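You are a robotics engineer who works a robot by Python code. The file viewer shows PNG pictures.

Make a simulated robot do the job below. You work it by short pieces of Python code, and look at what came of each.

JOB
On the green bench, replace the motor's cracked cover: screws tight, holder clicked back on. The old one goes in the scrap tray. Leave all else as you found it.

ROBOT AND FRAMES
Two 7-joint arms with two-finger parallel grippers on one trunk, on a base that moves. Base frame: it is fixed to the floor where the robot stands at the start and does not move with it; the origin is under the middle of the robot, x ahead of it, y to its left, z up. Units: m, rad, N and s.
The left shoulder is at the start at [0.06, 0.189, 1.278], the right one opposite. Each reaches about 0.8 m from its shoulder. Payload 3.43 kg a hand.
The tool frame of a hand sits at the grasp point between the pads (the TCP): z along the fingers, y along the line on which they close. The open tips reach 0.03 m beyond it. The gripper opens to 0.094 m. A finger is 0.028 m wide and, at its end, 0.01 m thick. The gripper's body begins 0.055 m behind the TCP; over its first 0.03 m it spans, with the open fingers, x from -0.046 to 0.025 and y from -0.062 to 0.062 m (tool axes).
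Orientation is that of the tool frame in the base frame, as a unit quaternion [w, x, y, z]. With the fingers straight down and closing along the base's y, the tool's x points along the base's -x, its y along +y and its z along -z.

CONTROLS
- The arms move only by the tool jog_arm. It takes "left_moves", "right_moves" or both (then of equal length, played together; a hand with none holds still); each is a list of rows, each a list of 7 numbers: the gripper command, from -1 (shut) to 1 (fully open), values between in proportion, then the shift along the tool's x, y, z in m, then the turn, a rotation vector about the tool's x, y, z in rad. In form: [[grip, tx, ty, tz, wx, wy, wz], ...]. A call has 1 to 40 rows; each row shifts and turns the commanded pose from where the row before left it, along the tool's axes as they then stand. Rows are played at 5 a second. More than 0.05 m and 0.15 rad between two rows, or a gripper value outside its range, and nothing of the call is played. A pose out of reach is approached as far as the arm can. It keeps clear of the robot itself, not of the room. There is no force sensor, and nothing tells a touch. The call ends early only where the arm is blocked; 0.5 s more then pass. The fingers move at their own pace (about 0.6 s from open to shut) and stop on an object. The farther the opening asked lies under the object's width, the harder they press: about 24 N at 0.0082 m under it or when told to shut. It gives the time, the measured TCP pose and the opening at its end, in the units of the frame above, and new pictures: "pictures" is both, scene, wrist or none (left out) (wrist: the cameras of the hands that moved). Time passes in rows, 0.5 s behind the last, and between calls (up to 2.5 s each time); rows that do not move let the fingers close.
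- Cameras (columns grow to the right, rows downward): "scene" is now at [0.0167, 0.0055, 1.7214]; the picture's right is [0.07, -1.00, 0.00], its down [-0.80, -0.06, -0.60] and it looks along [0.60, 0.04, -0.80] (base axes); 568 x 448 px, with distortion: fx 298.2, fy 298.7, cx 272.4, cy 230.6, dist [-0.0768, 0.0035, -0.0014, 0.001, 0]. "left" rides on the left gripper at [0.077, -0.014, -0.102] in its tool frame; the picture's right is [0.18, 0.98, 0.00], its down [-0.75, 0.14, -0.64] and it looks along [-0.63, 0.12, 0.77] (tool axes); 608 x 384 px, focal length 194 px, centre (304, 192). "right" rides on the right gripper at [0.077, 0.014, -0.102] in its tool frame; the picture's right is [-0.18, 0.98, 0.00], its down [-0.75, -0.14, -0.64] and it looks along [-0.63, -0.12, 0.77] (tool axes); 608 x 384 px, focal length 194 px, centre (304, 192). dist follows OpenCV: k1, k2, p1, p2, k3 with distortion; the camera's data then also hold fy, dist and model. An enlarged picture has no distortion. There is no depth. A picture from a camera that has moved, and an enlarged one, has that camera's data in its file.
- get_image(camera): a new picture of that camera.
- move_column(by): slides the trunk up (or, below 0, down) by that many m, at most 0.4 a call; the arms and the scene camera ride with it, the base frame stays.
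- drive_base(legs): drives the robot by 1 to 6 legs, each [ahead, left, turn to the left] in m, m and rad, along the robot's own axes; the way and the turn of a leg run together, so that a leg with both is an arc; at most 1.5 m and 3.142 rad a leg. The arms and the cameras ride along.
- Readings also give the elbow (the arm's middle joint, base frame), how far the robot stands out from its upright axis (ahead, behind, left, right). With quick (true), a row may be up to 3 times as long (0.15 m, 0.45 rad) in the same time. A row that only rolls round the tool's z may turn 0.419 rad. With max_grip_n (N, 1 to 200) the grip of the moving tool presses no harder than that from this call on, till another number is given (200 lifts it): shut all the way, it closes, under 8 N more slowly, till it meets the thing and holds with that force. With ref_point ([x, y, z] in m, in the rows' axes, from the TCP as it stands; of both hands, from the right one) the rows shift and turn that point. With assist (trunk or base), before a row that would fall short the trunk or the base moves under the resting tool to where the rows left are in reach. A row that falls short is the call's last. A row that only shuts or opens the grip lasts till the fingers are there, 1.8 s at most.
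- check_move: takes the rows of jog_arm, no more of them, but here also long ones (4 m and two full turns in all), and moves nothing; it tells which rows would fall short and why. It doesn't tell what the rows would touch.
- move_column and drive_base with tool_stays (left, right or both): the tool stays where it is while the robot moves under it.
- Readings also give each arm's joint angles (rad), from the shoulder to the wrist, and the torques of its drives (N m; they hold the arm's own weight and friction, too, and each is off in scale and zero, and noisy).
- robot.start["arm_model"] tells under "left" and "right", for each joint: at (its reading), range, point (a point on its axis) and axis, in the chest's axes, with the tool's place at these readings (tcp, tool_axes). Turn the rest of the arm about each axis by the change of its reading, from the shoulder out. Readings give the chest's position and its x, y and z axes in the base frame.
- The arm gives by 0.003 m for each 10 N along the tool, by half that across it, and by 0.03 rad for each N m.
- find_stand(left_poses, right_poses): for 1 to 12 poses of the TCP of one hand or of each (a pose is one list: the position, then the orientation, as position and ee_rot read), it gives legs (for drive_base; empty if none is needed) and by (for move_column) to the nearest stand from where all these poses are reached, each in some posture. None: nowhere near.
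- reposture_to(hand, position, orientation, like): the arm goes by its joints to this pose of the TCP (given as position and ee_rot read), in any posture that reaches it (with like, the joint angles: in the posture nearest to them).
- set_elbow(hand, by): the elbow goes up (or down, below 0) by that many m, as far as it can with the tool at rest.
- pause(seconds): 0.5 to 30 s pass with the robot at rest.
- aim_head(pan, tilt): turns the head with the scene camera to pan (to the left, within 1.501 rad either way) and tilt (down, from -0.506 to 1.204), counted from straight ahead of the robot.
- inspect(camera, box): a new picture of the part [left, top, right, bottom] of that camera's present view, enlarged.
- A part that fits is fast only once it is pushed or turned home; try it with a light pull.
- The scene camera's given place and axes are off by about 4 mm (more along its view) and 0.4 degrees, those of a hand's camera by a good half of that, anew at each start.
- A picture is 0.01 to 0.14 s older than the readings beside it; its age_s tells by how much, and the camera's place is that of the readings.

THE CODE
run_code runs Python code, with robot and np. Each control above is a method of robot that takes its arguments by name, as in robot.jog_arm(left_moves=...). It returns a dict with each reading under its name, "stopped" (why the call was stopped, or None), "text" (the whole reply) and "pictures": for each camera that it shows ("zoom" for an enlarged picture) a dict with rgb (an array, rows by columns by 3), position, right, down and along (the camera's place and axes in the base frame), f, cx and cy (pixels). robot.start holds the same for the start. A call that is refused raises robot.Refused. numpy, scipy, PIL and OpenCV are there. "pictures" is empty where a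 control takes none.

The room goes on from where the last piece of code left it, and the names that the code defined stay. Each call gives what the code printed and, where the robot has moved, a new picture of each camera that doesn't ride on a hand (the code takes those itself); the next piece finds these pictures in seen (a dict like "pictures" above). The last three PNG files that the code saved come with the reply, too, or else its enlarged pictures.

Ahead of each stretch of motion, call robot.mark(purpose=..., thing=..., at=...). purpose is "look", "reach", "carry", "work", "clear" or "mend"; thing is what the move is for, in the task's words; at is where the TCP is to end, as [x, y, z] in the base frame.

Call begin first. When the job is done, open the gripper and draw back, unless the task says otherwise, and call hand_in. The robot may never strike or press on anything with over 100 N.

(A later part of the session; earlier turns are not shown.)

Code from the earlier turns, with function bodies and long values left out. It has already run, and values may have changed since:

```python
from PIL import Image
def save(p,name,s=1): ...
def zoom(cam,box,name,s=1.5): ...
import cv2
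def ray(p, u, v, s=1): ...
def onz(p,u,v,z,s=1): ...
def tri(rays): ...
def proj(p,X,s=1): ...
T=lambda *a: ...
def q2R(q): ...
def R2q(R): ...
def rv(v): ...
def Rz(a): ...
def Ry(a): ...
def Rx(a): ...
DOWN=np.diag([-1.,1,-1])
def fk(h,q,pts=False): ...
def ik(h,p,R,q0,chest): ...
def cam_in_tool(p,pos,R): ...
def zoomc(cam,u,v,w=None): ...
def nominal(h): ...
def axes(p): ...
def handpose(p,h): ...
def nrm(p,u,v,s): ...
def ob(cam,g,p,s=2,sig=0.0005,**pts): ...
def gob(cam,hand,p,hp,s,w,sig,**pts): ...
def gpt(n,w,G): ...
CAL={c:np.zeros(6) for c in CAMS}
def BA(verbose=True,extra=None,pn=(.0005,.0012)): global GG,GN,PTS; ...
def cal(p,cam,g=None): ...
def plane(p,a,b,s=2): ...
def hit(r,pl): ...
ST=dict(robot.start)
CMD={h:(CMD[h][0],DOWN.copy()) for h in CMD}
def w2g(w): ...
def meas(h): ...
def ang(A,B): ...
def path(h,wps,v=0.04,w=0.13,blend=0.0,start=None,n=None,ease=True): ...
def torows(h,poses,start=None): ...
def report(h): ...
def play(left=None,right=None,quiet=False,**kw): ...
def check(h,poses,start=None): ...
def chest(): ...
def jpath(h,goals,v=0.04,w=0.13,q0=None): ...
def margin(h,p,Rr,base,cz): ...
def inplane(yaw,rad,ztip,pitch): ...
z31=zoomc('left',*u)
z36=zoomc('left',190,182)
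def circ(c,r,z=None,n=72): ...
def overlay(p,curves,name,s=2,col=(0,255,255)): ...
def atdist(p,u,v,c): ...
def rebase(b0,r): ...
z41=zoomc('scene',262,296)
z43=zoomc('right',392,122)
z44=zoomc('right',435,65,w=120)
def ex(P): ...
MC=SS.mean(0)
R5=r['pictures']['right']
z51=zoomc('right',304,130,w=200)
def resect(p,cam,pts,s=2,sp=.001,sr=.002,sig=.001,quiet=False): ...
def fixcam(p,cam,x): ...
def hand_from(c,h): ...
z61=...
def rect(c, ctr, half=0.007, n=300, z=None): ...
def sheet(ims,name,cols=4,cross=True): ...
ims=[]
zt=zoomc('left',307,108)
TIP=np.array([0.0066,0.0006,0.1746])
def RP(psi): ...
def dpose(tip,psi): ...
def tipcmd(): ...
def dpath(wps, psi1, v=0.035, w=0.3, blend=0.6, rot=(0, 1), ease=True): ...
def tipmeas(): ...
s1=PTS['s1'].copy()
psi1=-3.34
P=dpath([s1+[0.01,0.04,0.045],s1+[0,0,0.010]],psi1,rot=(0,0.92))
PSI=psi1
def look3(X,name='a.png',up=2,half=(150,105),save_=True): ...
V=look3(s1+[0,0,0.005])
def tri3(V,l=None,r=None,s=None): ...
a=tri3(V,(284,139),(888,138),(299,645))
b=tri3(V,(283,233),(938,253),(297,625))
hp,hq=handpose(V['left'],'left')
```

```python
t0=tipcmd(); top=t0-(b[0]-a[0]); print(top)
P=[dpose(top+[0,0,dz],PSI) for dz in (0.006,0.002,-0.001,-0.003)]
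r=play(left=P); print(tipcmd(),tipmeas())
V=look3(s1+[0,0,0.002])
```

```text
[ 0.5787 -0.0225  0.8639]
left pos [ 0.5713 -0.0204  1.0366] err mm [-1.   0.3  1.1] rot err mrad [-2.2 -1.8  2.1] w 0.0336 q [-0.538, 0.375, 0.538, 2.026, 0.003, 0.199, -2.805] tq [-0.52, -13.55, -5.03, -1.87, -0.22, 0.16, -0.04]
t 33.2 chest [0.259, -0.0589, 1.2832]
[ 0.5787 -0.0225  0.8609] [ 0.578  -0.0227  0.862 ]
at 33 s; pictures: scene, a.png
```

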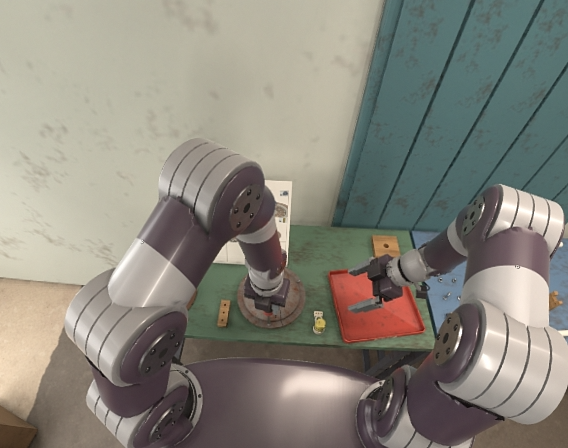

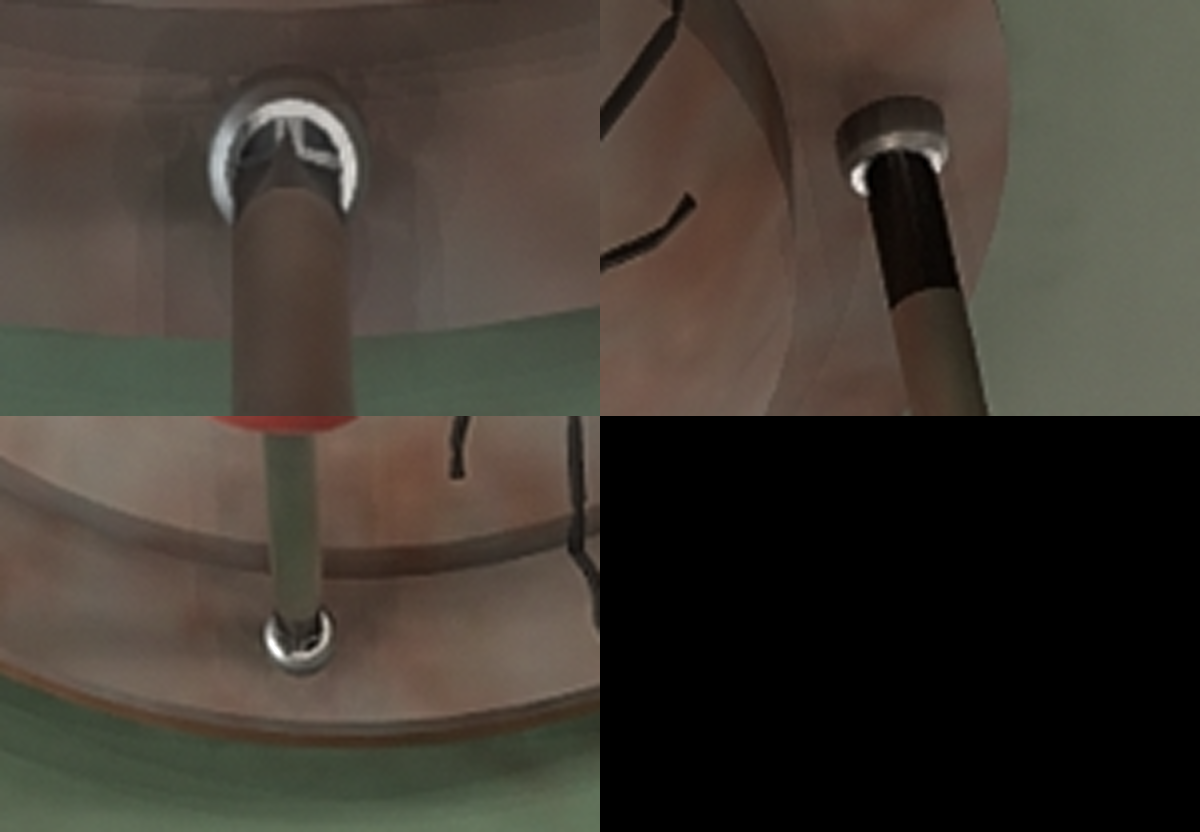

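```python
def rollrows(d,w=0.40):
    # d: turn about the world's z (counter-clockwise from above is positive)
    n=int(np.ceil(abs(d)/w))+1; wt=np.ones(n)
    if n>=3: wt[0]=wt[-1]=0.5
    else: wt=np.ones(max(1,n-1))
    return [[-1.0,0,0,0,0,0,float(-d*x)] for x in wt/wt.sum()]
def mv(v):  # world shift -> needs the roll at that time
    return ('mv',np.array(v,float))
def drive(seq,quiet=False,**kw):
    global PSI
    tip=tipcmd(); psi=PSI; rows=[]
    for s in seq:
        if s[0]=='mv': rows.append([-1.0]+list(map(float,RP(psi).T@s[1]))+[0,0,0]); tip=tip+s[1]
        elif s[0]=='roll': rows+=rollrows(*s[1:]); psi+=s[1]
        elif s[0]=='screw': rows.append([-1.0]+list(map(float,RP(psi).T@np.array(s[2],float)))+[0,0,float(-s[1])]); psi+=s[1]; tip=tip+np.array(s[2],float)
    r=robot.jog_arm(left_moves=rows,ref_point=list(map(float,TIP)),**kw); ST.update(r); PSI=psi; CMD['left']=dpose(tip,psi)[:2]
    if r['stopped']: print('STOPPED',r['stopped'])
    if not quiet or r['stopped']: report('left'); print('t',r['t'],'tip err',((tipmeas()-tip)*1000).round(1),'psi',round(psi,3),'rows',len(rows),'chest',r['chest position'])
    return r
robot.mark(purpose='work',thing='screw',at=list(CMD['left'][0]))
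drive([mv([0,0,-0.002]),('roll',np.pi,0.3)])
V=look3(s1+[0,0,0.002])
save(zoomc('scene',272,296),'b.png',2)
```

```text
left pos [ 0.5845 -0.0235  1.037 ] err mm [-0.5  0.9  3.5] rot err mrad [ 1.8 -2.2 -5.9] w 0.0336 q [-0.527, 0.394, 0.536, 1.972, -0.005, 0.237, 0.33] tq [-0.79, -11.89, -3.94, -1.54, 0.02, 0.11, -0.1]
t 36.1 tip err [-0.1  1.3  3.5] psi -0.198 rows 13 chest [0.2585, -0.0589, 1.2832]
at 36 s; pictures: scene, a.png, b.png
```

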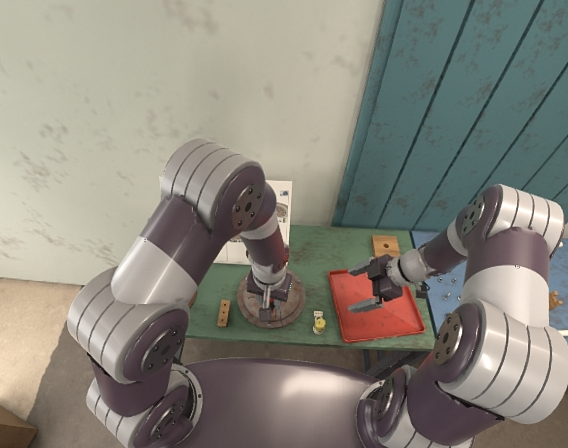

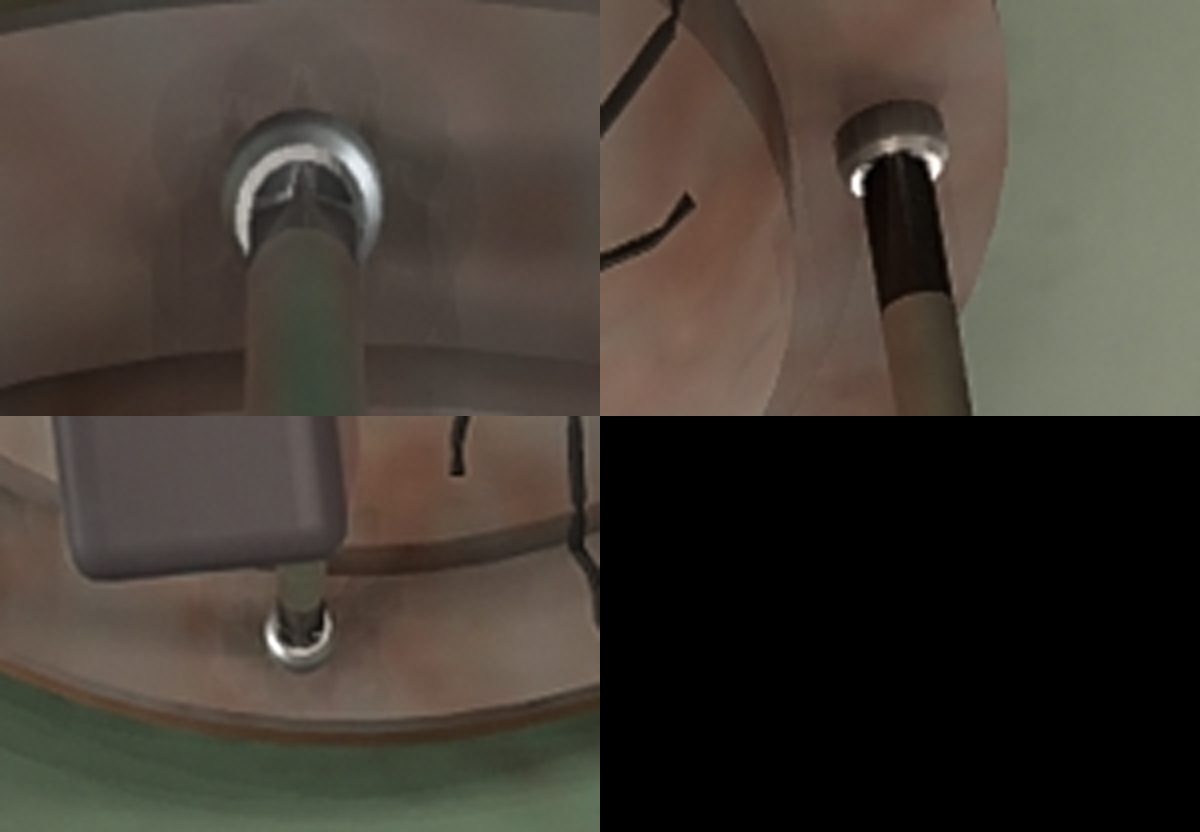

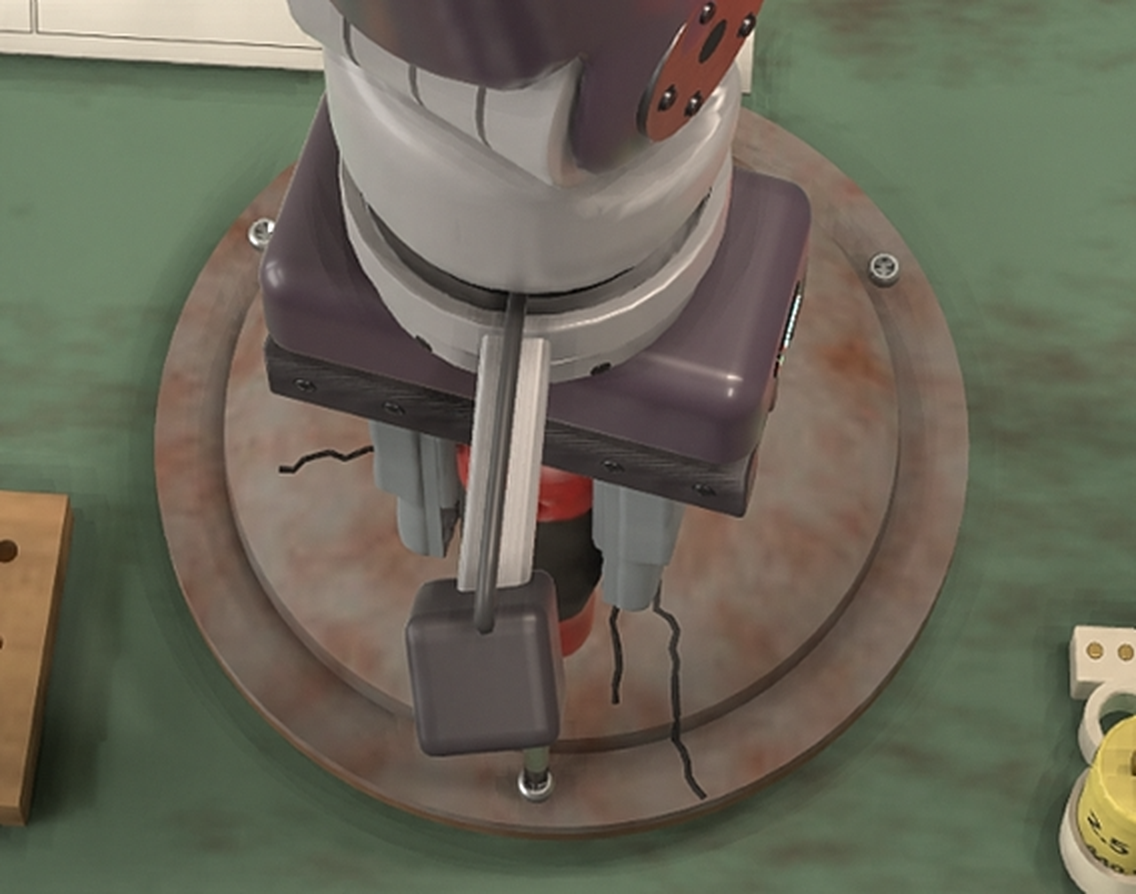

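```python
def side(X,cam='right',half=(0.012,0.012),px=25000,ref=None,z=None):
    # metric side view on the upright plane through X that faces the camera; up = +z
    if z is None:
        f=robot.get_image(camera=cam)['pictures'][cam]; z=zoomc(cam,*proj(cal(f,cam),[X])[0])
    c=cal(z,cam) if ref is None else ref(z)
    d=np.array(X)-c['position']; d[2]=0; d/=np.linalg.norm(d); e=np.array([d[1],-d[0],0])
    nu,nv=int(2*half[0]*px),int(2*half[1]*px); U,W_=np.meshgrid(np.linspace(-half[0],half[0],nu),np.linspace(half[1],-half[1],nv))
    P=np.array(X)+U.ravel()[:,None]*e+W_.ravel()[:,None]*np.array([0,0,1.]); uv=proj(c,P).astype(np.float32)
    return cv2.remap(c['rgb'],uv[:,0].reshape(nv,nu),uv[:,1].reshape(nv,nu),cv2.INTER_CUBIC)
H0=side(s1,z=z61); H1=side(s1,z=V['right_full'])
drive([('roll',2.5),mv([0,0,0.004]),mv([0,0,0.005]),('roll',-1.5*np.pi)])
V=look3(s1+[0,0,0.003]); H2=side(s1,z=V['right_full']); sheet([H0,H1,H2],'b.png',3)
```

```text
Traceback (most recent call last):
  File "code45", line 12, in <module>
    drive([('roll',2.5),mv([0,0,0.004]),mv([0,0,0.005]),('roll',-1.5*np.pi)])
    ~~~~~^^^^^^^^^^^^^^^^^^^^^^^^^^^^^^^^^^^^^^^^^^^^^^^^^^^^^^^^^^^^^^^^^^^^
  File "code44", line 17, in drive
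    r=robot.jog_arm(left_moves=rows,ref_point=list(map(float,TIP)),**kw); ST.update(r); PSI=psi; CMD['left']=dpose(tip,psi)[:2]
Refused: row 2 steps farther than a row can; nothing moved
at 36 s; pictures: scene
```

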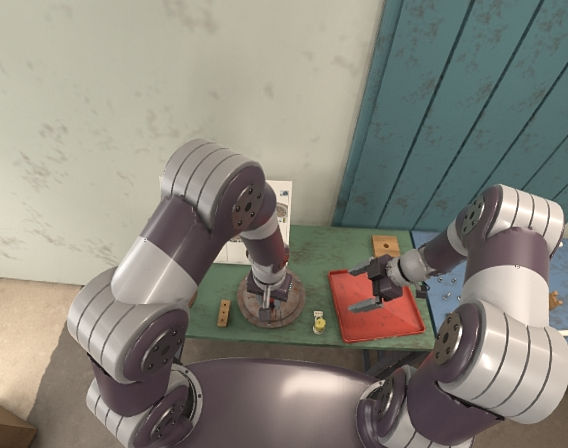

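```python
import time
def rollrows(d,w=0.296):
    n=int(np.ceil(abs(d)/w-1e-9))+1; wt=np.ones(n)
    if n>=3: wt[0]=wt[-1]=0.5
    else: wt=np.ones(max(1,n-1))
    return [[-1.0,0,0,0,0,0,float(-d*x)] for x in wt/wt.sum()]
t_=time.time()
drive([('roll',2.5),mv([0,0,0.004]),mv([0,0,0.005]),('roll',-1.5*np.pi)]); print(time.time()-t_)
V=look3(s1+[0,0,0.003]); H2=side(s1,z=V['right_full']); sheet([H0,H1,H2],'b.png',3)
```

```text
left pos [ 0.5715 -0.0251  1.0451] err mm [-1.9  1.4  2.6] rot err mrad [ 3.3 -3.  -2.5] w 0.0334 q [-0.555, 0.333, 0.574, 1.993, -0.009, 0.241, -1.852] tq [-0.2, -14.35, -6.01, -2.2, -0.2, 0.25, -0.12]
t 42.5 tip err [-1.3  2.   2.7] psi -2.411 rows 29 chest [0.2589, -0.0589, 1.2832]
18.439616441726685
at 42 s; pictures: scene, a.png, b.png
```

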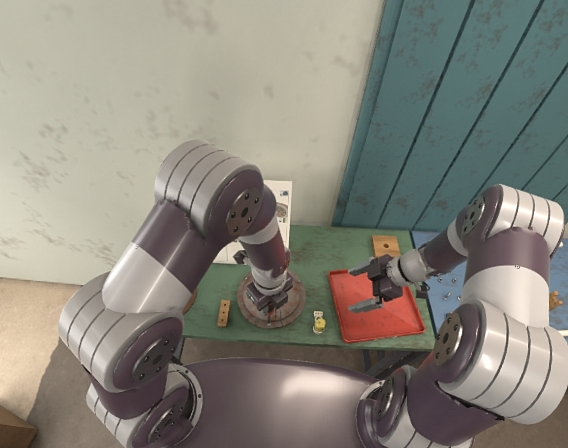

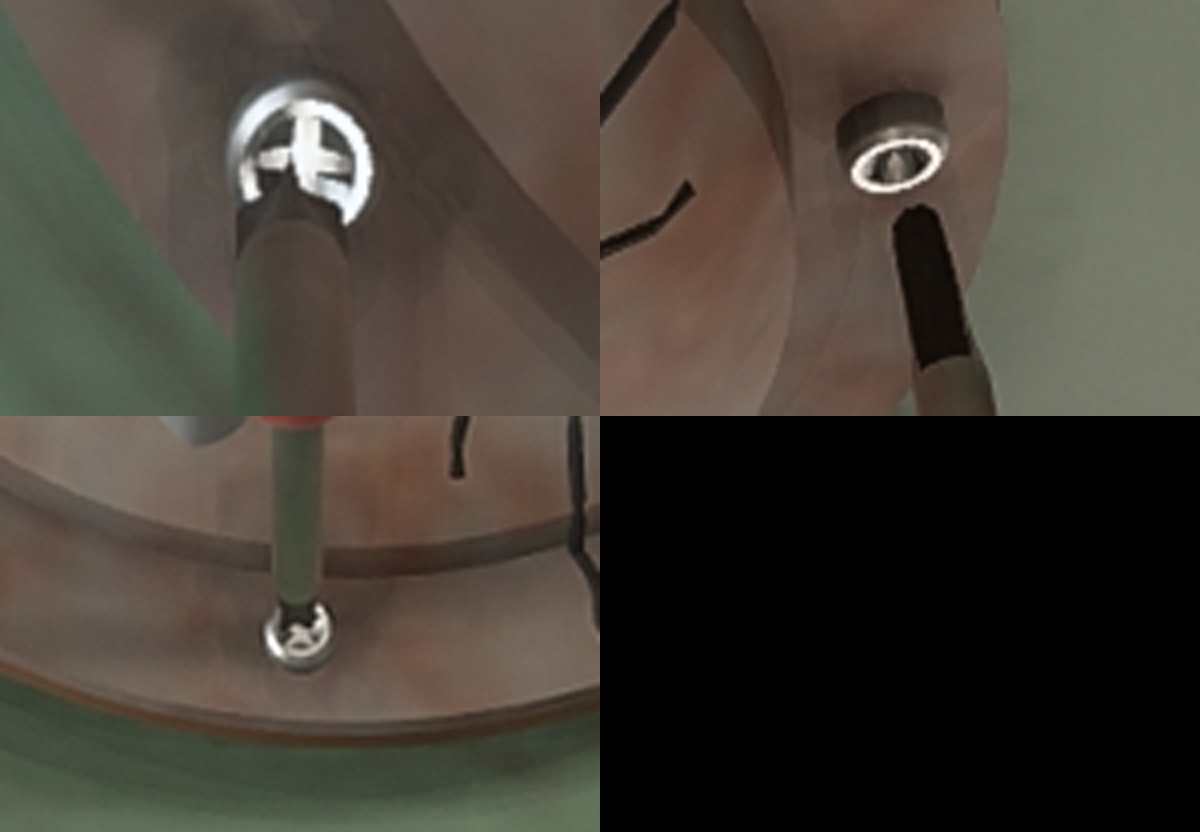

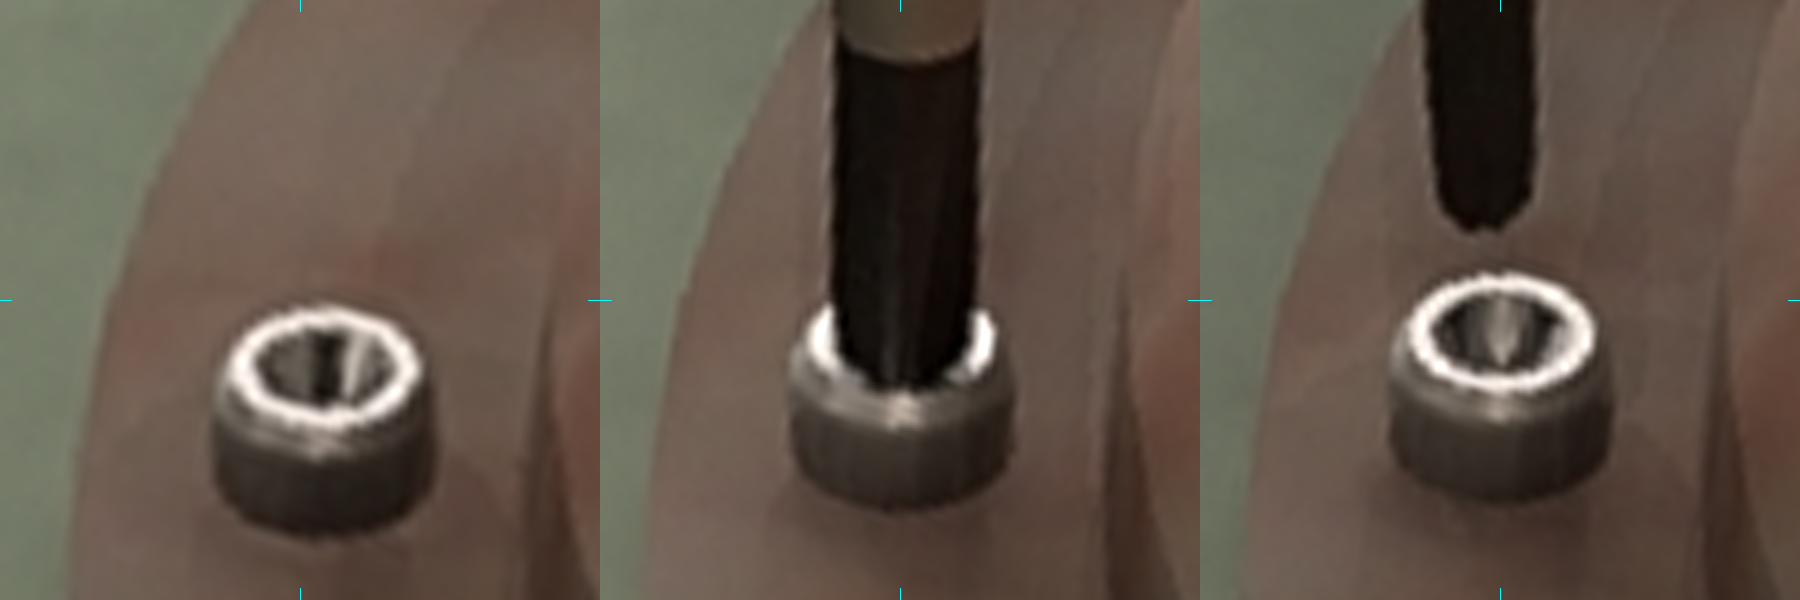

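```python
x=resect(z61,'right',list(dict(s1=(895,346),s3=(69,268),ce=(887,208),c2a=(816,359),c2b=(663,439),ct=(555,487),h1=(861,548),h2=(775,565),nh1=(635,710)).items())); c61=fixcam(z61,'right',x)
PX=15000
def sideC(X,c,half=(0.03,0.02)): return side(X,z=c,ref=lambda z:z,half=half,px=PX)
def aligned(X,refim,cam='right'):
    im=side(X,cam=cam,half=(0.03,0.02),px=PX); h,w=im.shape[:2]
    g=lambda i:cv2.GaussianBlur(cv2.cvtColor(i,cv2.COLOR_RGB2GRAY).astype(np.float32),(0,0),2)
    m=np.full((h,w),255,np.uint8); m[:h//2+110,w//2-100:w//2+100]=0; m[(im.sum(2)==0)|(refim.sum(2)==0)]=0; m=cv2.erode(m,np.ones((41,41),np.uint8))
    Wm=np.eye(2,3,dtype=np.float32); cc,Wm=cv2.findTransformECC(g(refim),g(im),Wm,cv2.MOTION_TRANSLATION,(3,200,1e-6),m,5)
    return cv2.warpAffine(im,Wm,(w,h),flags=cv2.INTER_LINEAR+cv2.WARP_INVERSE_MAP),cc
def crop(im,up=170,dn=110,hw=100): h,w=im.shape[:2]; return im[h//2-up:h//2+dn,w//2-hw:w//2+hw]
def ringbit(im):
    h,w=im.shape[:2]; c=im[:h//2+90,w//2-90:w//2+90].astype(float); g=c.mean(2)
    ys,xs=np.nonzero(g>190); ring=((xs.min()+xs.max())/2-90,h//2-(np.percentile(ys,1)+np.percentile(ys,99))/2) if len(ys)>30 else (np.nan,np.nan)
    d=(g<33).astype(np.uint8); n,lab,st,ce=cv2.connectedComponentsWithStats(d)
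    if n>1:
        k=1+np.argmax(st[1:,4]); ys,xs=np.nonzero(lab==k); sel=ys>ys.max()-75; bit=(xs[sel].mean()-90,h//2-ys.max())
    else: bit=(np.nan,np.nan)
    return np.array(ring)/PX*1000,np.array(bit)/PX*1000
REF={'s1':sideC(s1,c61),'s3':sideC(PTS['s3'],c61)}
im,cc=aligned(s1,REF['s1']); print(cc,ringbit(REF['s1']),ringbit(im)); sheet([REF['s1'],im],'a.png',2)
a=tri3(V,(303,167),(898,166)); b=tri3(V,(292,199),(917,212)); print((b[0]-a[0])*1000,a[1],b[1])
```

```text
resect [-0.6  1.3  2.   0.4 -0.6  0.9] rms 0.49
0.9886197462921646 (array([0.2   , 0.2333]), array([ 1.819 , -5.9333])) (array([0.3, 1. ]), array([-0.4215,  5.2   ]))
[-0.8558 -0.0118  4.5807] [0.0004 0.0004] [0.0004 0.0004]
at 42 s; pictures: a.png
```

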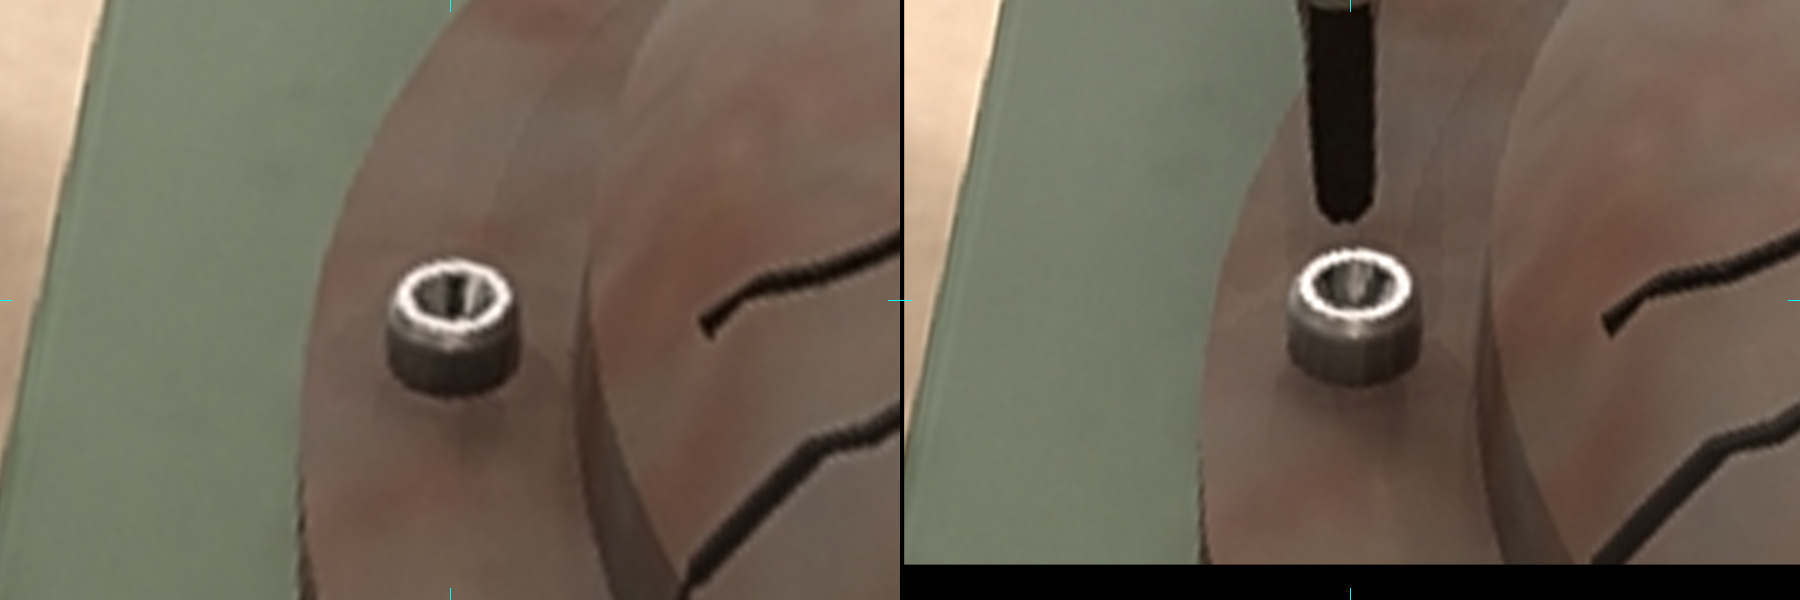

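```python
LOG=[]
def down(d,dx=0,dy=0): return [mv([dx,dy,-d*0.55]),mv([0,0,-d*0.45])]
def upm(d): return [mv([0,0,d*0.5]),mv([0,0,d*0.5])]
def status(k,X):
    im,cc=aligned(X,REF[k]); ring,bit=ringbit(im); r0=ringbit(REF[k])[0]
    print(k,'psi',round(PSI,2),'rise',(ring-r0).round(2),'bit-ring',(bit-ring).round(2),'tip err',((tipmeas()-tipcmd())*1000).round(1),'chest z',ST['chest position'][2],'cc',round(cc,3)); LOG.append(crop(im)); return ring-r0,bit-ring
Q4=1.5*np.pi
drive(down(0.0085,0.0008,0)+[('roll',Q4)]+upm(0.007),quiet=True); status('s1',s1)
drive([('roll',-Q4)]+down(0.0064)+[('roll',Q4)]+upm(0.007),quiet=True); status('s1',s1)
sheet(LOG,'a.png',len(LOG))
```

```text
s1 psi 2.3 rise [0.17 1.43] bit-ring [0.36 2.6 ] tip err [-2.1  2.8  2.5] chest z 1.2832 cc 0.979
s1 psi 2.3 rise [0.1  1.97] bit-ring [0.08 1.33] tip err [-2.3  1.9  1.6] chest z 1.2861 cc 0.984
at 55 s; pictures: scene, a.png
```

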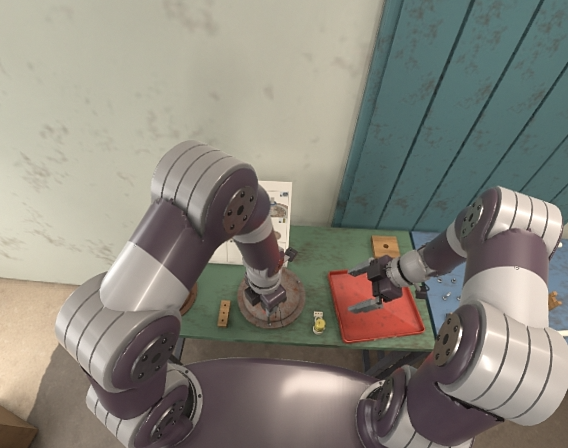

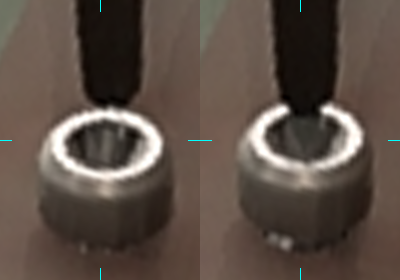

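```python
TIPC=None
def leftview(h,n=240,half=0.008,z=None):
    # top view, in the hand's own frame, of the plane h below the tip; the middle is right under the tip
    if z is None: z=zoomc('left',307,105)
    t,A=nominal('left'); C=CAL['left']; c=dict(z); c['position']=t+A@C[:3]; c['right'],c['down'],c['along']=(A@rv(C[3:])).T
    a=np.linspace(half,-half,n); X,Y=np.meshgrid(a,-a,indexing='ij')
    P=np.stack([TIPC[0]+X.ravel(),TIPC[1]+Y.ravel(),np.full(n*n,TIPC[2]+h)],1); uv=proj(c,P).astype(np.float32)
    return cv2.remap(z['rgb'],uv[:,0].reshape(n,n),uv[:,1].reshape(n,n),cv2.INTER_CUBIC)
# the tip's ray in the hand, from the first hover picture
t,A=nominal('left'); C=CAL['left']; oc=t+A@C[:3]; d=(A@rv(C[3:]))@np.r_[nrm(z31,622,223,2),1]; TIPC=oc+d*(0.1756-oc[2])/d[2]; print(TIPC)
def findring(im,half=0.008,maxd=0.003):
    n=im.shape[0]; s=n/(2*half)/1000; g=np.sqrt(cv2.GaussianBlur(im.min(2).astype(np.float32),(0,0),1)); 
    yy,xx=np.mgrid[:n,:n]; u=(xx-(n-1)/2)/s; v=((n-1)/2-yy)/s; dirn=np.array([-0.235,0.972])
    al=u*dirn[0]+v*dirn[1]; la=u*dirn[1]-v*dirn[0]; bad=((np.abs(la)<3.6)&(al<1.2))|((np.abs(la)<0.9)&(al<3.4))
    return g,bad,u,v,s
def centre(h,z=None):
    im=leftview(h,z=z); n=im.shape[0]; s=n/16; g=np.sqrt(cv2.GaussianBlur(im.min(2).astype(np.float32),(0,0),1))
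    yy,xx=np.mgrid[:n,:n]; u=(xx-(n-1)/2)/s; v=((n-1)/2-yy)/s; dn=np.array([-0.235,0.972])
    u0,v0=-dn*h*1000*0.258; al=(u-u0)*dn[0]+(v-v0)*dn[1]; la=(u-u0)*dn[1]-(v-v0)*dn[0]
    ok=(~(((np.abs(la)<3.6)&(al<0.5))|((np.abs(la)<0.8)&(al<2.6)))).astype(np.float32)
    k=np.hypot(*np.mgrid[-90:91,-90:91])/s; f=lambda a,b:(lambda K:cv2.filter2D(g*ok,-1,K)/(cv2.filter2D(ok,-1,K)+30))(((k>a)&(k<b)).astype(np.float32))
    sc=f(3.0,3.65)-0.5*f(2.1,2.7)-0.5*f(4.7,5.5); sc[np.hypot(u,v)>3]=-9; i,j=np.unravel_index(np.argmax(sc),sc.shape)
    out=im.copy(); cv2.circle(out,(int(j),int(i)),int(3.3*s),(255,0,255),1)
    off=RP(PSI)@np.array([v[i,j],u[i,j],0])/1000   # screw minus tip, base axes
    return off,out,sc[i,j]
off,im,sc=centre(0.0018); print(off*1000,sc); off2,im2,sc2=centre(0.0046,V['left_full']); print(RP(-2.411)@RP(PSI).T@off2*1000,sc2); sheet([im,im2],'a.png',2)
```

```text
[0.0066 0.0005 0.1756]
[-2.6966  0.7611  0.    ] 4.441072
[1.2419 0.2623 0.    ] 5.0236816
at 55 s; pictures: a.png
```

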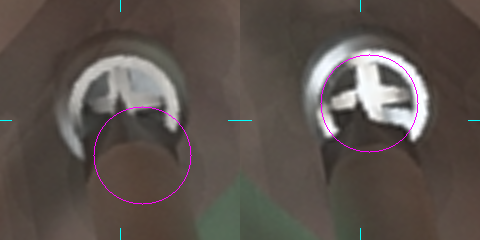

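```python
def centre(h,z=None):
    im=leftview(h,z=z); n=im.shape[0]; s=n/16; g=np.sqrt(cv2.GaussianBlur(im.min(2).astype(np.float32),(0,0),1))
    yy,xx=np.mgrid[:n,:n]; u=(xx-(n-1)/2)/s; v=((n-1)/2-yy)/s; dn=np.array([-0.235,0.972])
    ky,kx=np.mgrid[-90:91,-90:91]; k=np.hypot(kx,ky)/s; sec=(kx*dn[0]-ky*dn[1])/(np.hypot(kx,ky)+1e-9)>-0.15
    def f(a,b): K=((k>a)&(k<b)&sec).astype(np.float32); return cv2.filter2D(g,-1,K/K.sum(),borderType=cv2.BORDER_REPLICATE)
    sc=f(3.05,3.6)-0.6*f(2.3,2.75)-0.4*f(4.0,5.2); sc[np.hypot(u,v)>2.5]=-9; i,j=np.unravel_index(np.argmax(sc),sc.shape)
    out=im.copy(); cv2.circle(out,(int(j),int(i)),int(3.3*s),(255,0,255),1)
    return RP(PSI)@np.array([v[i,j],u[i,j],0])/1000,out,sc[i,j]
off,im,sc=centre(0.0018); print(off*1000,sc); off2,im2,sc2=centre(0.0046,V['left_full']); print(RP(-2.411)@RP(PSI).T@off2*1000,sc2); sheet([im,im2],'a.png',2)
```

```text
[ 0.16   -0.5281  0.    ] 3.4842567
[1.2026 0.4061 0.    ] 4.4752455
at 55 s; pictures: a.png
```

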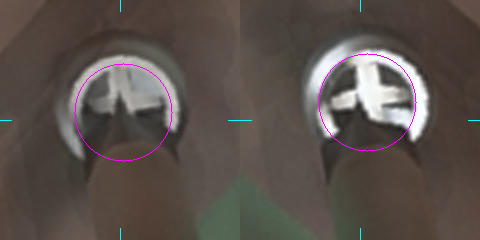

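```python
def centre(h,z=None):
    im=leftview(h,z=z); n=im.shape[0]; s=n/16; g=np.sqrt(cv2.GaussianBlur(im.min(2).astype(np.float32),(0,0),1))
    yy,xx=np.mgrid[:n,:n]; u=(xx-(n-1)/2)/s; v=((n-1)/2-yy)/s; dn=np.array([-0.235,0.972])
    ky,kx=np.mgrid[-90:91,-90:91]; k=np.hypot(kx,ky)/s; sec=(kx*dn[0]-ky*dn[1])/(np.hypot(kx,ky)+1e-9)>-0.25
    def f(a,b): K=((k>a)&(k<b)&sec).astype(np.float32); return cv2.filter2D(g,-1,K/K.sum(),borderType=cv2.BORDER_REPLICATE)
    sc=f(3.1,3.75)-0.6*f(2.5,2.95)-0.4*f(3.95,5.0); sc[np.hypot(u,v)>2.5]=-9; i,j=np.unravel_index(np.argmax(sc),sc.shape)
    out=im.copy()
    for a in np.linspace(0,2*np.pi,24,endpoint=False): cv2.circle(out,(int(round(j+3.4*s*np.cos(a))),int(round(i+3.4*s*np.sin(a)))),1,(255,0,255),-1)
    return RP(PSI)@np.array([v[i,j],u[i,j],0])/1000,out,sc[i,j]
off,im,sc=centre(0.0018); print(off*1000,sc); off2,im2,sc2=centre(0.0046,V['left_full']); print(RP(-2.411)@RP(PSI).T@off2*1000,sc2)
Image.fromarray(np.hstack([im,im2])).resize((960,480),Image.BICUBIC).save('a.png')
```

```text
[ 0.071  -0.4288  0.    ] 3.1305516
[1.1033 0.3172 0.    ] 3.8946211
at 55 s; pictures: a.png
```

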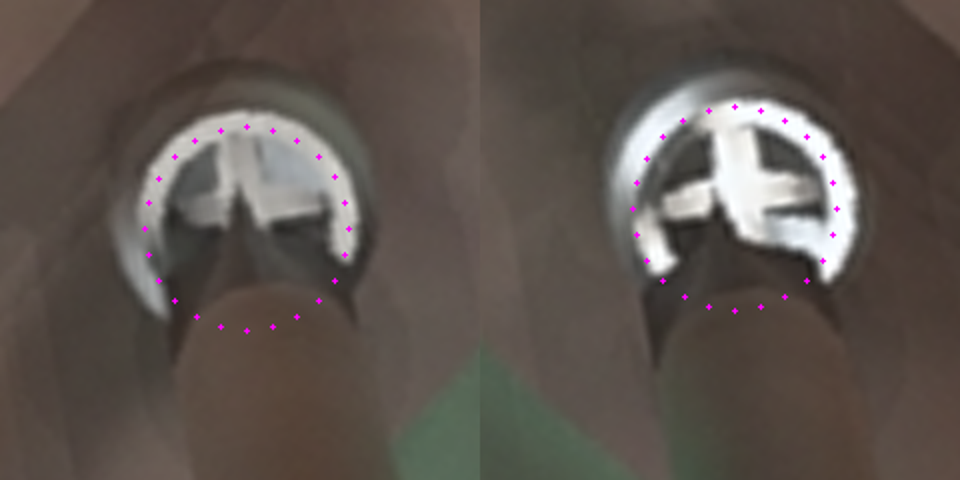

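```python
def gauge(k,X,show=True):
    im,cc=aligned(X,REF[k]); ring,bit=ringbit(im); r0=ringbit(REF[k])[0]; rise=(ring-r0)[1]; gap=(bit-ring)[1]+0.4
    off,lv,sc=centre(np.clip(gap,0,6)/1000)
    print(k,'rise %.2f gap %.2f bitx %.2f off'%(rise,gap,(bit-ring)[0]),(off[:2]*1000).round(2),'sc %.1f'%sc,'chest',ST['chest position'],'t',ST['t'])
    LOG.append(np.vstack([crop(im,up=210,dn=90),lv[20:220,20:220]])); return rise,gap,off,sc
LOG=[]; rise,gap,off,sc=gauge('s1',s1)
for i in range(7):
    lift=max(0,2.2-gap)/1000; o=np.clip(off*0.7,-.001,.001) if sc>1.5 else np.zeros(3)
    seq=([mv([0,0,lift])] if lift>0.0005 else [])
    if lift<=0.0005: lift=0
    drive(seq+[('roll',-Q4)]+down(gap/1000+lift+0.0022+0.0015,o[0],o[1])+[('roll',Q4)]+upm(0.0072),quiet=True)
    r0=rise; rise,gap,off,sc=gauge('s1',s1)
    if not 0.3<rise-r0<1.1: break
sheet(LOG,'a.png',len(LOG),cross=False)
```

```text
s1 rise 1.97 gap 1.67 bitx 0.05 off [ 0.07 -0.43] sc 3.0 chest [0.2575, -0.0588, 1.2861] t 55.0
s1 rise 2.47 gap 2.37 bitx -0.13 off [0.48 0.12] sc 3.3 chest [0.2578, -0.0587, 1.2862] t 63.3
s1 rise 3.17 gap 3.07 bitx 0.87 off [-1.13  0.11] sc 3.0 chest [0.2577, -0.0588, 1.2862] t 71.4
s1 rise 3.53 gap 4.23 bitx -0.05 off [ 0.06 -0.62] sc 3.2 chest [0.2578, -0.0587, 1.2862] t 79.3
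s1 rise 3.17 gap 3.13 bitx -0.10 off [ 0.04 -0.1 ] sc 3.2 chest [0.2579, -0.0587, 1.2862] t 87.4
at 87 s; pictures: scene, a.png
```

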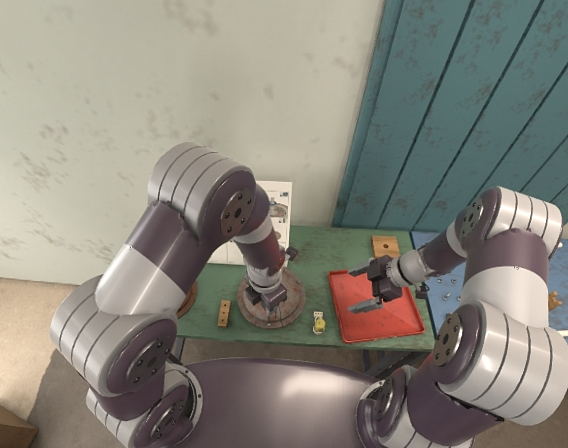

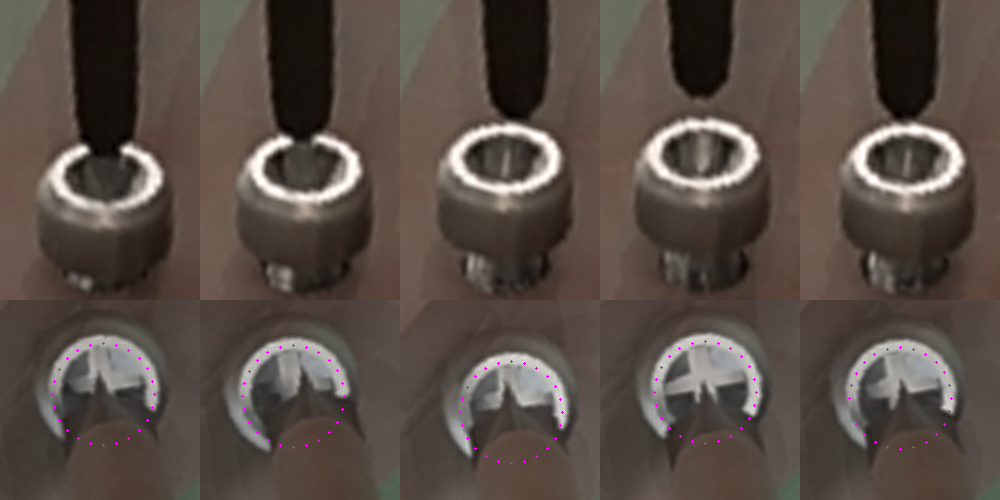

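```python
def arc(a0,a1,z,n=3,r=0.097): return [np.array([MC[0]+r*np.cos(a),MC[1]+r*np.sin(a),z]) for a in np.linspace(np.radians(a0),np.radians(a1),n)]
def anchor(tip_true): CMD['left']=dpose(tip_true,PSI)[:2]
s2,s3=PTS['s2'].copy(),PTS['s3'].copy()
anchor(s1+[0,0,(rise+gap)/1000]-off)
print(tipcmd(),tipmeas())
psi1=-3.34
P=dpath([tipcmd()+[0,0,0.018]]+arc(205,285,0.895,3)+[s3+[0,0,0.02],s3+[0,0,0.005]],psi1,rot=(0.03,0.93),w=0.36); print(len(P))
print(robot.check_move(left_moves=torows('left',P))['text'])
robot.mark(purpose='reach',thing='screw',at=list(P[-1][0]))
r=play(left=P,quick=True); PSI=psi1
LOG=[]; rise,gap,off,sc=gauge('s3',s3); sheet(LOG,'a.png',1,cross=False)
```

```text
[ 0.5766 -0.0224  0.8717] [ 0.5775 -0.0211  0.8708]
19
every row is in reach
left pos [ 0.7175 -0.1033  1.0452] err mm [ 0.8 -0.1  0.2] rot err mrad [-4.2 -1.6  2.1] w 0.0332 q [-0.527, 0.735, 0.396, 1.333, 0.003, 0.668, -2.815] tq [-0.49, -21.75, -8.04, -3.99, -0.25, 0.22, -0.08]
t 91.6 chest [0.2593, -0.0588, 1.2866]
s3 rise -0.09 gap 3.07 bitx -1.24 off [-0.51  0.68] sc 3.5 chest [0.2593, -0.0588, 1.2866] t 91.6
at 92 s; pictures: scene, a.png
```

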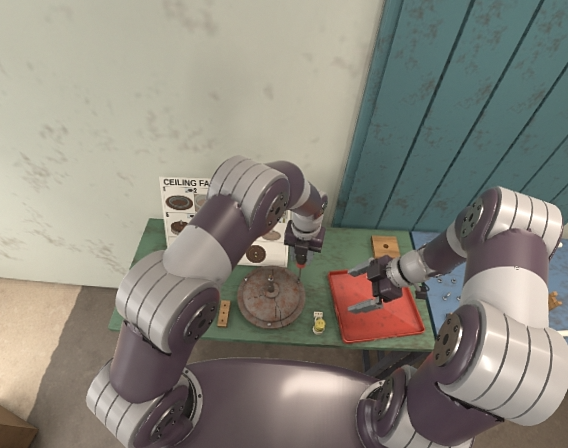

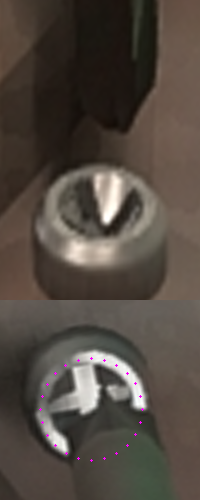

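```python
def headrise(k,im):
    R0=REF[k]; h,w=R0.shape[:2]; g=lambda i:cv2.GaussianBlur(cv2.cvtColor(i,cv2.COLOR_RGB2GRAY).astype(np.float32),(0,0),2)
    T0=g(R0)[h//2+5:h//2+75,w//2-75:w//2+80]; S=g(im)[h//2-110:h//2+90,w//2-100:w//2+105]
    m=cv2.matchTemplate(S,T0,cv2.TM_CCOEFF_NORMED); i,j=np.unravel_index(np.argmax(m),m.shape); return (115-i)/15,(j-25)/15,m.max()
def tipread():
    f=robot.get_image(camera='left')['pictures']['left']; p,Q=handpose(f,'left'); return (tipmeas()+p+Q@TIP)/2
def gauge2(k,X,rise=None,gap=None):
    if k in REF:
        im,cc=aligned(X,REF[k]); rs,dx,mm=headrise(k,im)
    else: im=side(X,half=(0.03,0.02),px=PX); rs,dx,mm=rise,0,0
    if gap is None: gap=(tipread()[2]-X[2])*1000-rs
    off,lv,sc=centre(np.clip(gap,0,6)/1000)
    print(k,'rise %.2f (dx %.1f m %.2f) gap %.2f off'%(rs,dx,mm,gap),(off[:2]*1000).round(2),'sc %.1f'%sc,'t',ST['t'])
    LOG.append(np.vstack([crop(im,up=210,dn=110),lv[20:220,20:220]])); return rs,gap,off,sc
LOG=[]; rise,gap,off,sc=gauge2('s3',s3); rise,gap,off,sc=gauge2('s3',s3,gap=5.1); LOG=[]
robot.mark(purpose='work',thing='screw',at=list(CMD['left'][0]+[0,0,-0.007]))
drive(down(0.0051+0.0022+0.002,off[0],off[1])+[('roll',5.68)]+upm(0.0078),quiet=True)
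rise,gap,off,sc=gauge2('s3',s3)
def cycle(gap,off,sc,d=Q4,back=Q4,press=0.0018,lift=0.0074):
    up_=max(0,2.0-gap)/1000; o=np.clip(off*0.7,-.001,.001) if sc>1.5 else np.zeros(3)
    if up_<=0.0005: up_=0
    drive(([mv([0,0,up_])] if up_ else [])+[('roll',-back)]+down(gap/1000+up_+0.0022+press,o[0],o[1])+[('roll',d)]+upm(lift),quiet=True)
if 0.4<rise<1.1:
    for i in range(5):
        cycle(gap,off,sc); r0=rise; rise,gap,off,sc=gauge2('s3',s3)
        if not 0.25<rise-r0<1.1: break
sheet(LOG,'a.png',len(LOG),cross=False)
```

```text
s3 rise 0.00 (dx 0.0 m 0.98) gap 5.03 off [-0.99  0.64] sc 3.7 t 91.6
s3 rise -0.07 (dx 0.0 m 0.98) gap 5.10 off [-0.99  0.64] sc 3.7 t 91.6
s3 rise 1.00 (dx 0.6 m 0.90) gap 2.11 off [ 2.17 -0.08] sc 3.9 t 97.1
s3 rise 1.40 (dx 0.3 m 0.89) gap 1.91 off [ 0.89 -0.2 ] sc 3.4 t 105.0
s3 rise 1.80 (dx 0.1 m 0.88) gap 4.23 off [0.24 0.28] sc 3.4 t 112.9
s3 rise 2.40 (dx 0.0 m 0.86) gap 3.02 off [-0.75  0.44] sc 2.9 t 121.0
Traceback (most recent call last):
  File "code54", line 26, in <module>
    cycle(gap,off,sc); r0=rise; rise,gap,off,sc=gauge2('s3',s3)
                                                ~~~~~~^^^^^^^^^
  File "code54", line 10, in gauge2
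    im,cc=aligned(X,REF[k]); rs,dx,mm=headrise(k,im)
          ~~~~~~~^^^^^^^^^^
  File "code47", line 9, in aligned
    Wm=np.eye(2,3,dtype=np.float32); cc,Wm=cv2.findTransformECC(g(refim),g(im),Wm,cv2.MOTION_TRANSLATION,(3,200,1e-6),m,5)
                                           ~~~~~~~~~~~~~~~~~~~~^^^^^^^^^^^^^^^^^^^^^^^^^^^^^^^^^^^^^^^^^^^^^^^^^^^^^^^^^^^
cv2.error: OpenCV(4.12.0) /io/opencv/modules/video/src/ecc.cpp:574: error: (-7:Iterations do not converge) NaN encountered. in function 'findTransformECC'
at 129 s; pictures: scene, 200_zoom.png, 202_zoom.png, 205_zoom.png
```

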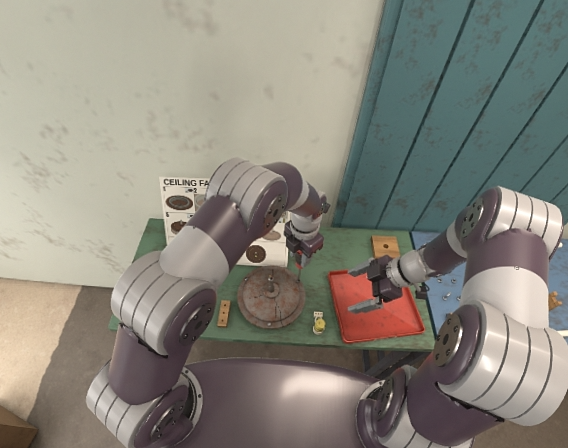

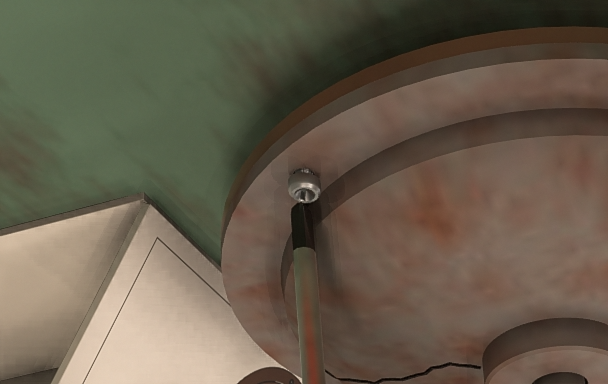

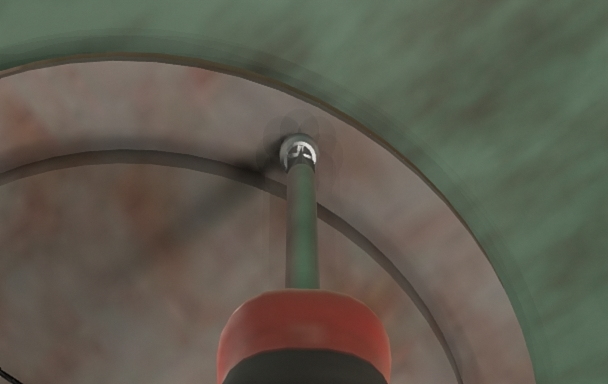

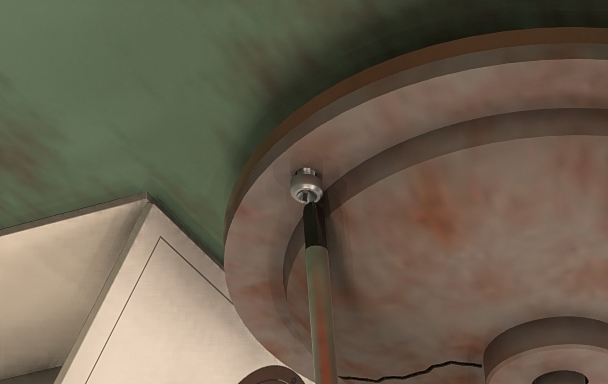

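```python
def aligned(X,refim,cam='right'):
    im=side(X,cam=cam,half=(0.03,0.02),px=PX); h,w=im.shape[:2]
    g=lambda i:cv2.GaussianBlur(cv2.cvtColor(i,cv2.COLOR_RGB2GRAY).astype(np.float32),(0,0),3)
    m=np.full((h,w),255,np.uint8); m[:h//2+110,w//2-110:w//2+110]=0; m[(im.sum(2)==0)|(refim.sum(2)==0)]=0; m[:50]=m[-50:]=0; m[:,:50]=m[:,-50:]=0; m=cv2.erode(m,np.ones((61,61),np.uint8))>0
    hp=lambda i:(lambda a:a-cv2.GaussianBlur(a,(0,0),12))(g(i))
    A=hp(refim)[50:-50,50:-50]*m[50:-50,50:-50]; res=cv2.matchTemplate(hp(im),A.astype(np.float32),cv2.TM_CCORR); i,j=np.unravel_index(np.argmax(res),res.shape)
    Wm=np.float32([[1,0,j-50],[0,1,i-50]]); return cv2.warpAffine(im,Wm,(w,h),flags=cv2.INTER_LINEAR+cv2.WARP_INVERSE_MAP),1.0
rise,gap,off,sc=gauge2('s3',s3); sheet(LOG,'a.png',len(LOG),cross=False); report('left')
```

```text
s3 rise 2.93 (dx 0.0 m 0.85) gap 1.17 off [ 2.01 -0.79] sc 3.8 t 129.0
left pos [ 0.7178 -0.0989  1.0437] err mm [-1.4  0.1 -2.1] rot err mrad [ 0.3 -4.5  2.3] w 0.0332 q [-0.524, 0.698, 0.469, 1.29, -0.003, 0.679, 2.866] tq [-0.11, -21.3, -7.91, -4.09, -0.11, 0.21, -0.11]
at 129 s; pictures: a.png
```

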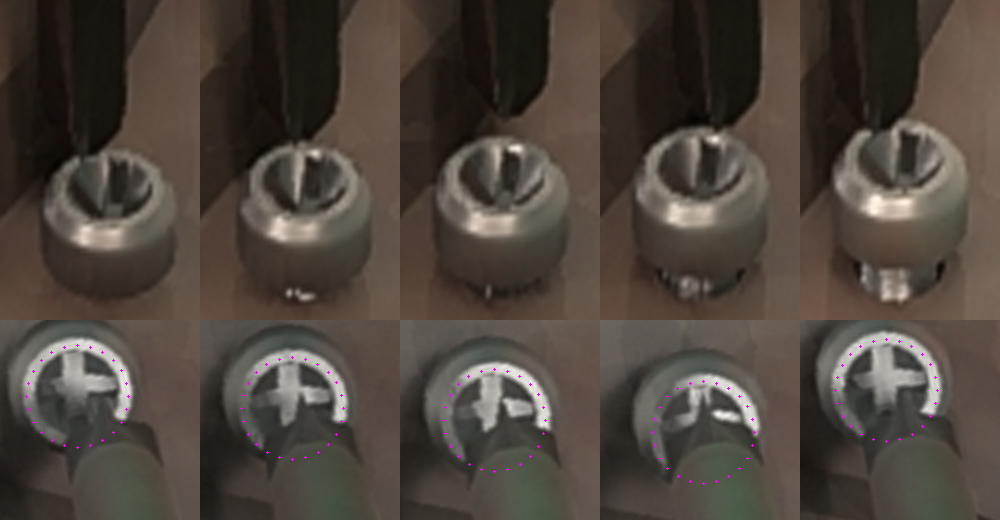

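```python
def cycle(gap,off,sc,d=Q4,back=Q4,press=0.0018,lift=0.0076):
    up_=max(0,2.0-gap)/1000; o=np.clip(off*0.85,-.002,.002) if sc>1.5 else np.zeros(3)
    if up_<=0.0005: up_=0
    drive(([mv([0,0,up_])] if up_ else [])+[('roll',-back)]+down(gap/1000+up_+0.0022+press,o[0],o[1])+[('roll',d)]+upm(lift),quiet=True)
LOG=[]
cycle(2.3,off-np.array([0.0003,0,0]),sc); rise,gap,off,sc=gauge2('s3',s3)
cycle(gap,off,sc,d=np.pi,back=np.pi); rise,gap,off,sc=gauge2('s3',s3)
sheet(LOG,'a.png',len(LOG),cross=False)
```

```text
s3 rise 2.93 (dx -0.1 m 0.84) gap 3.90 off [-2.39  0.6 ] sc 2.9 t 136.9
s3 rise 3.13 (dx -0.3 m 0.85) gap 2.58 off [ 1.21 -1.01] sc 3.7 t 142.9
at 143 s; pictures: scene, a.png
```

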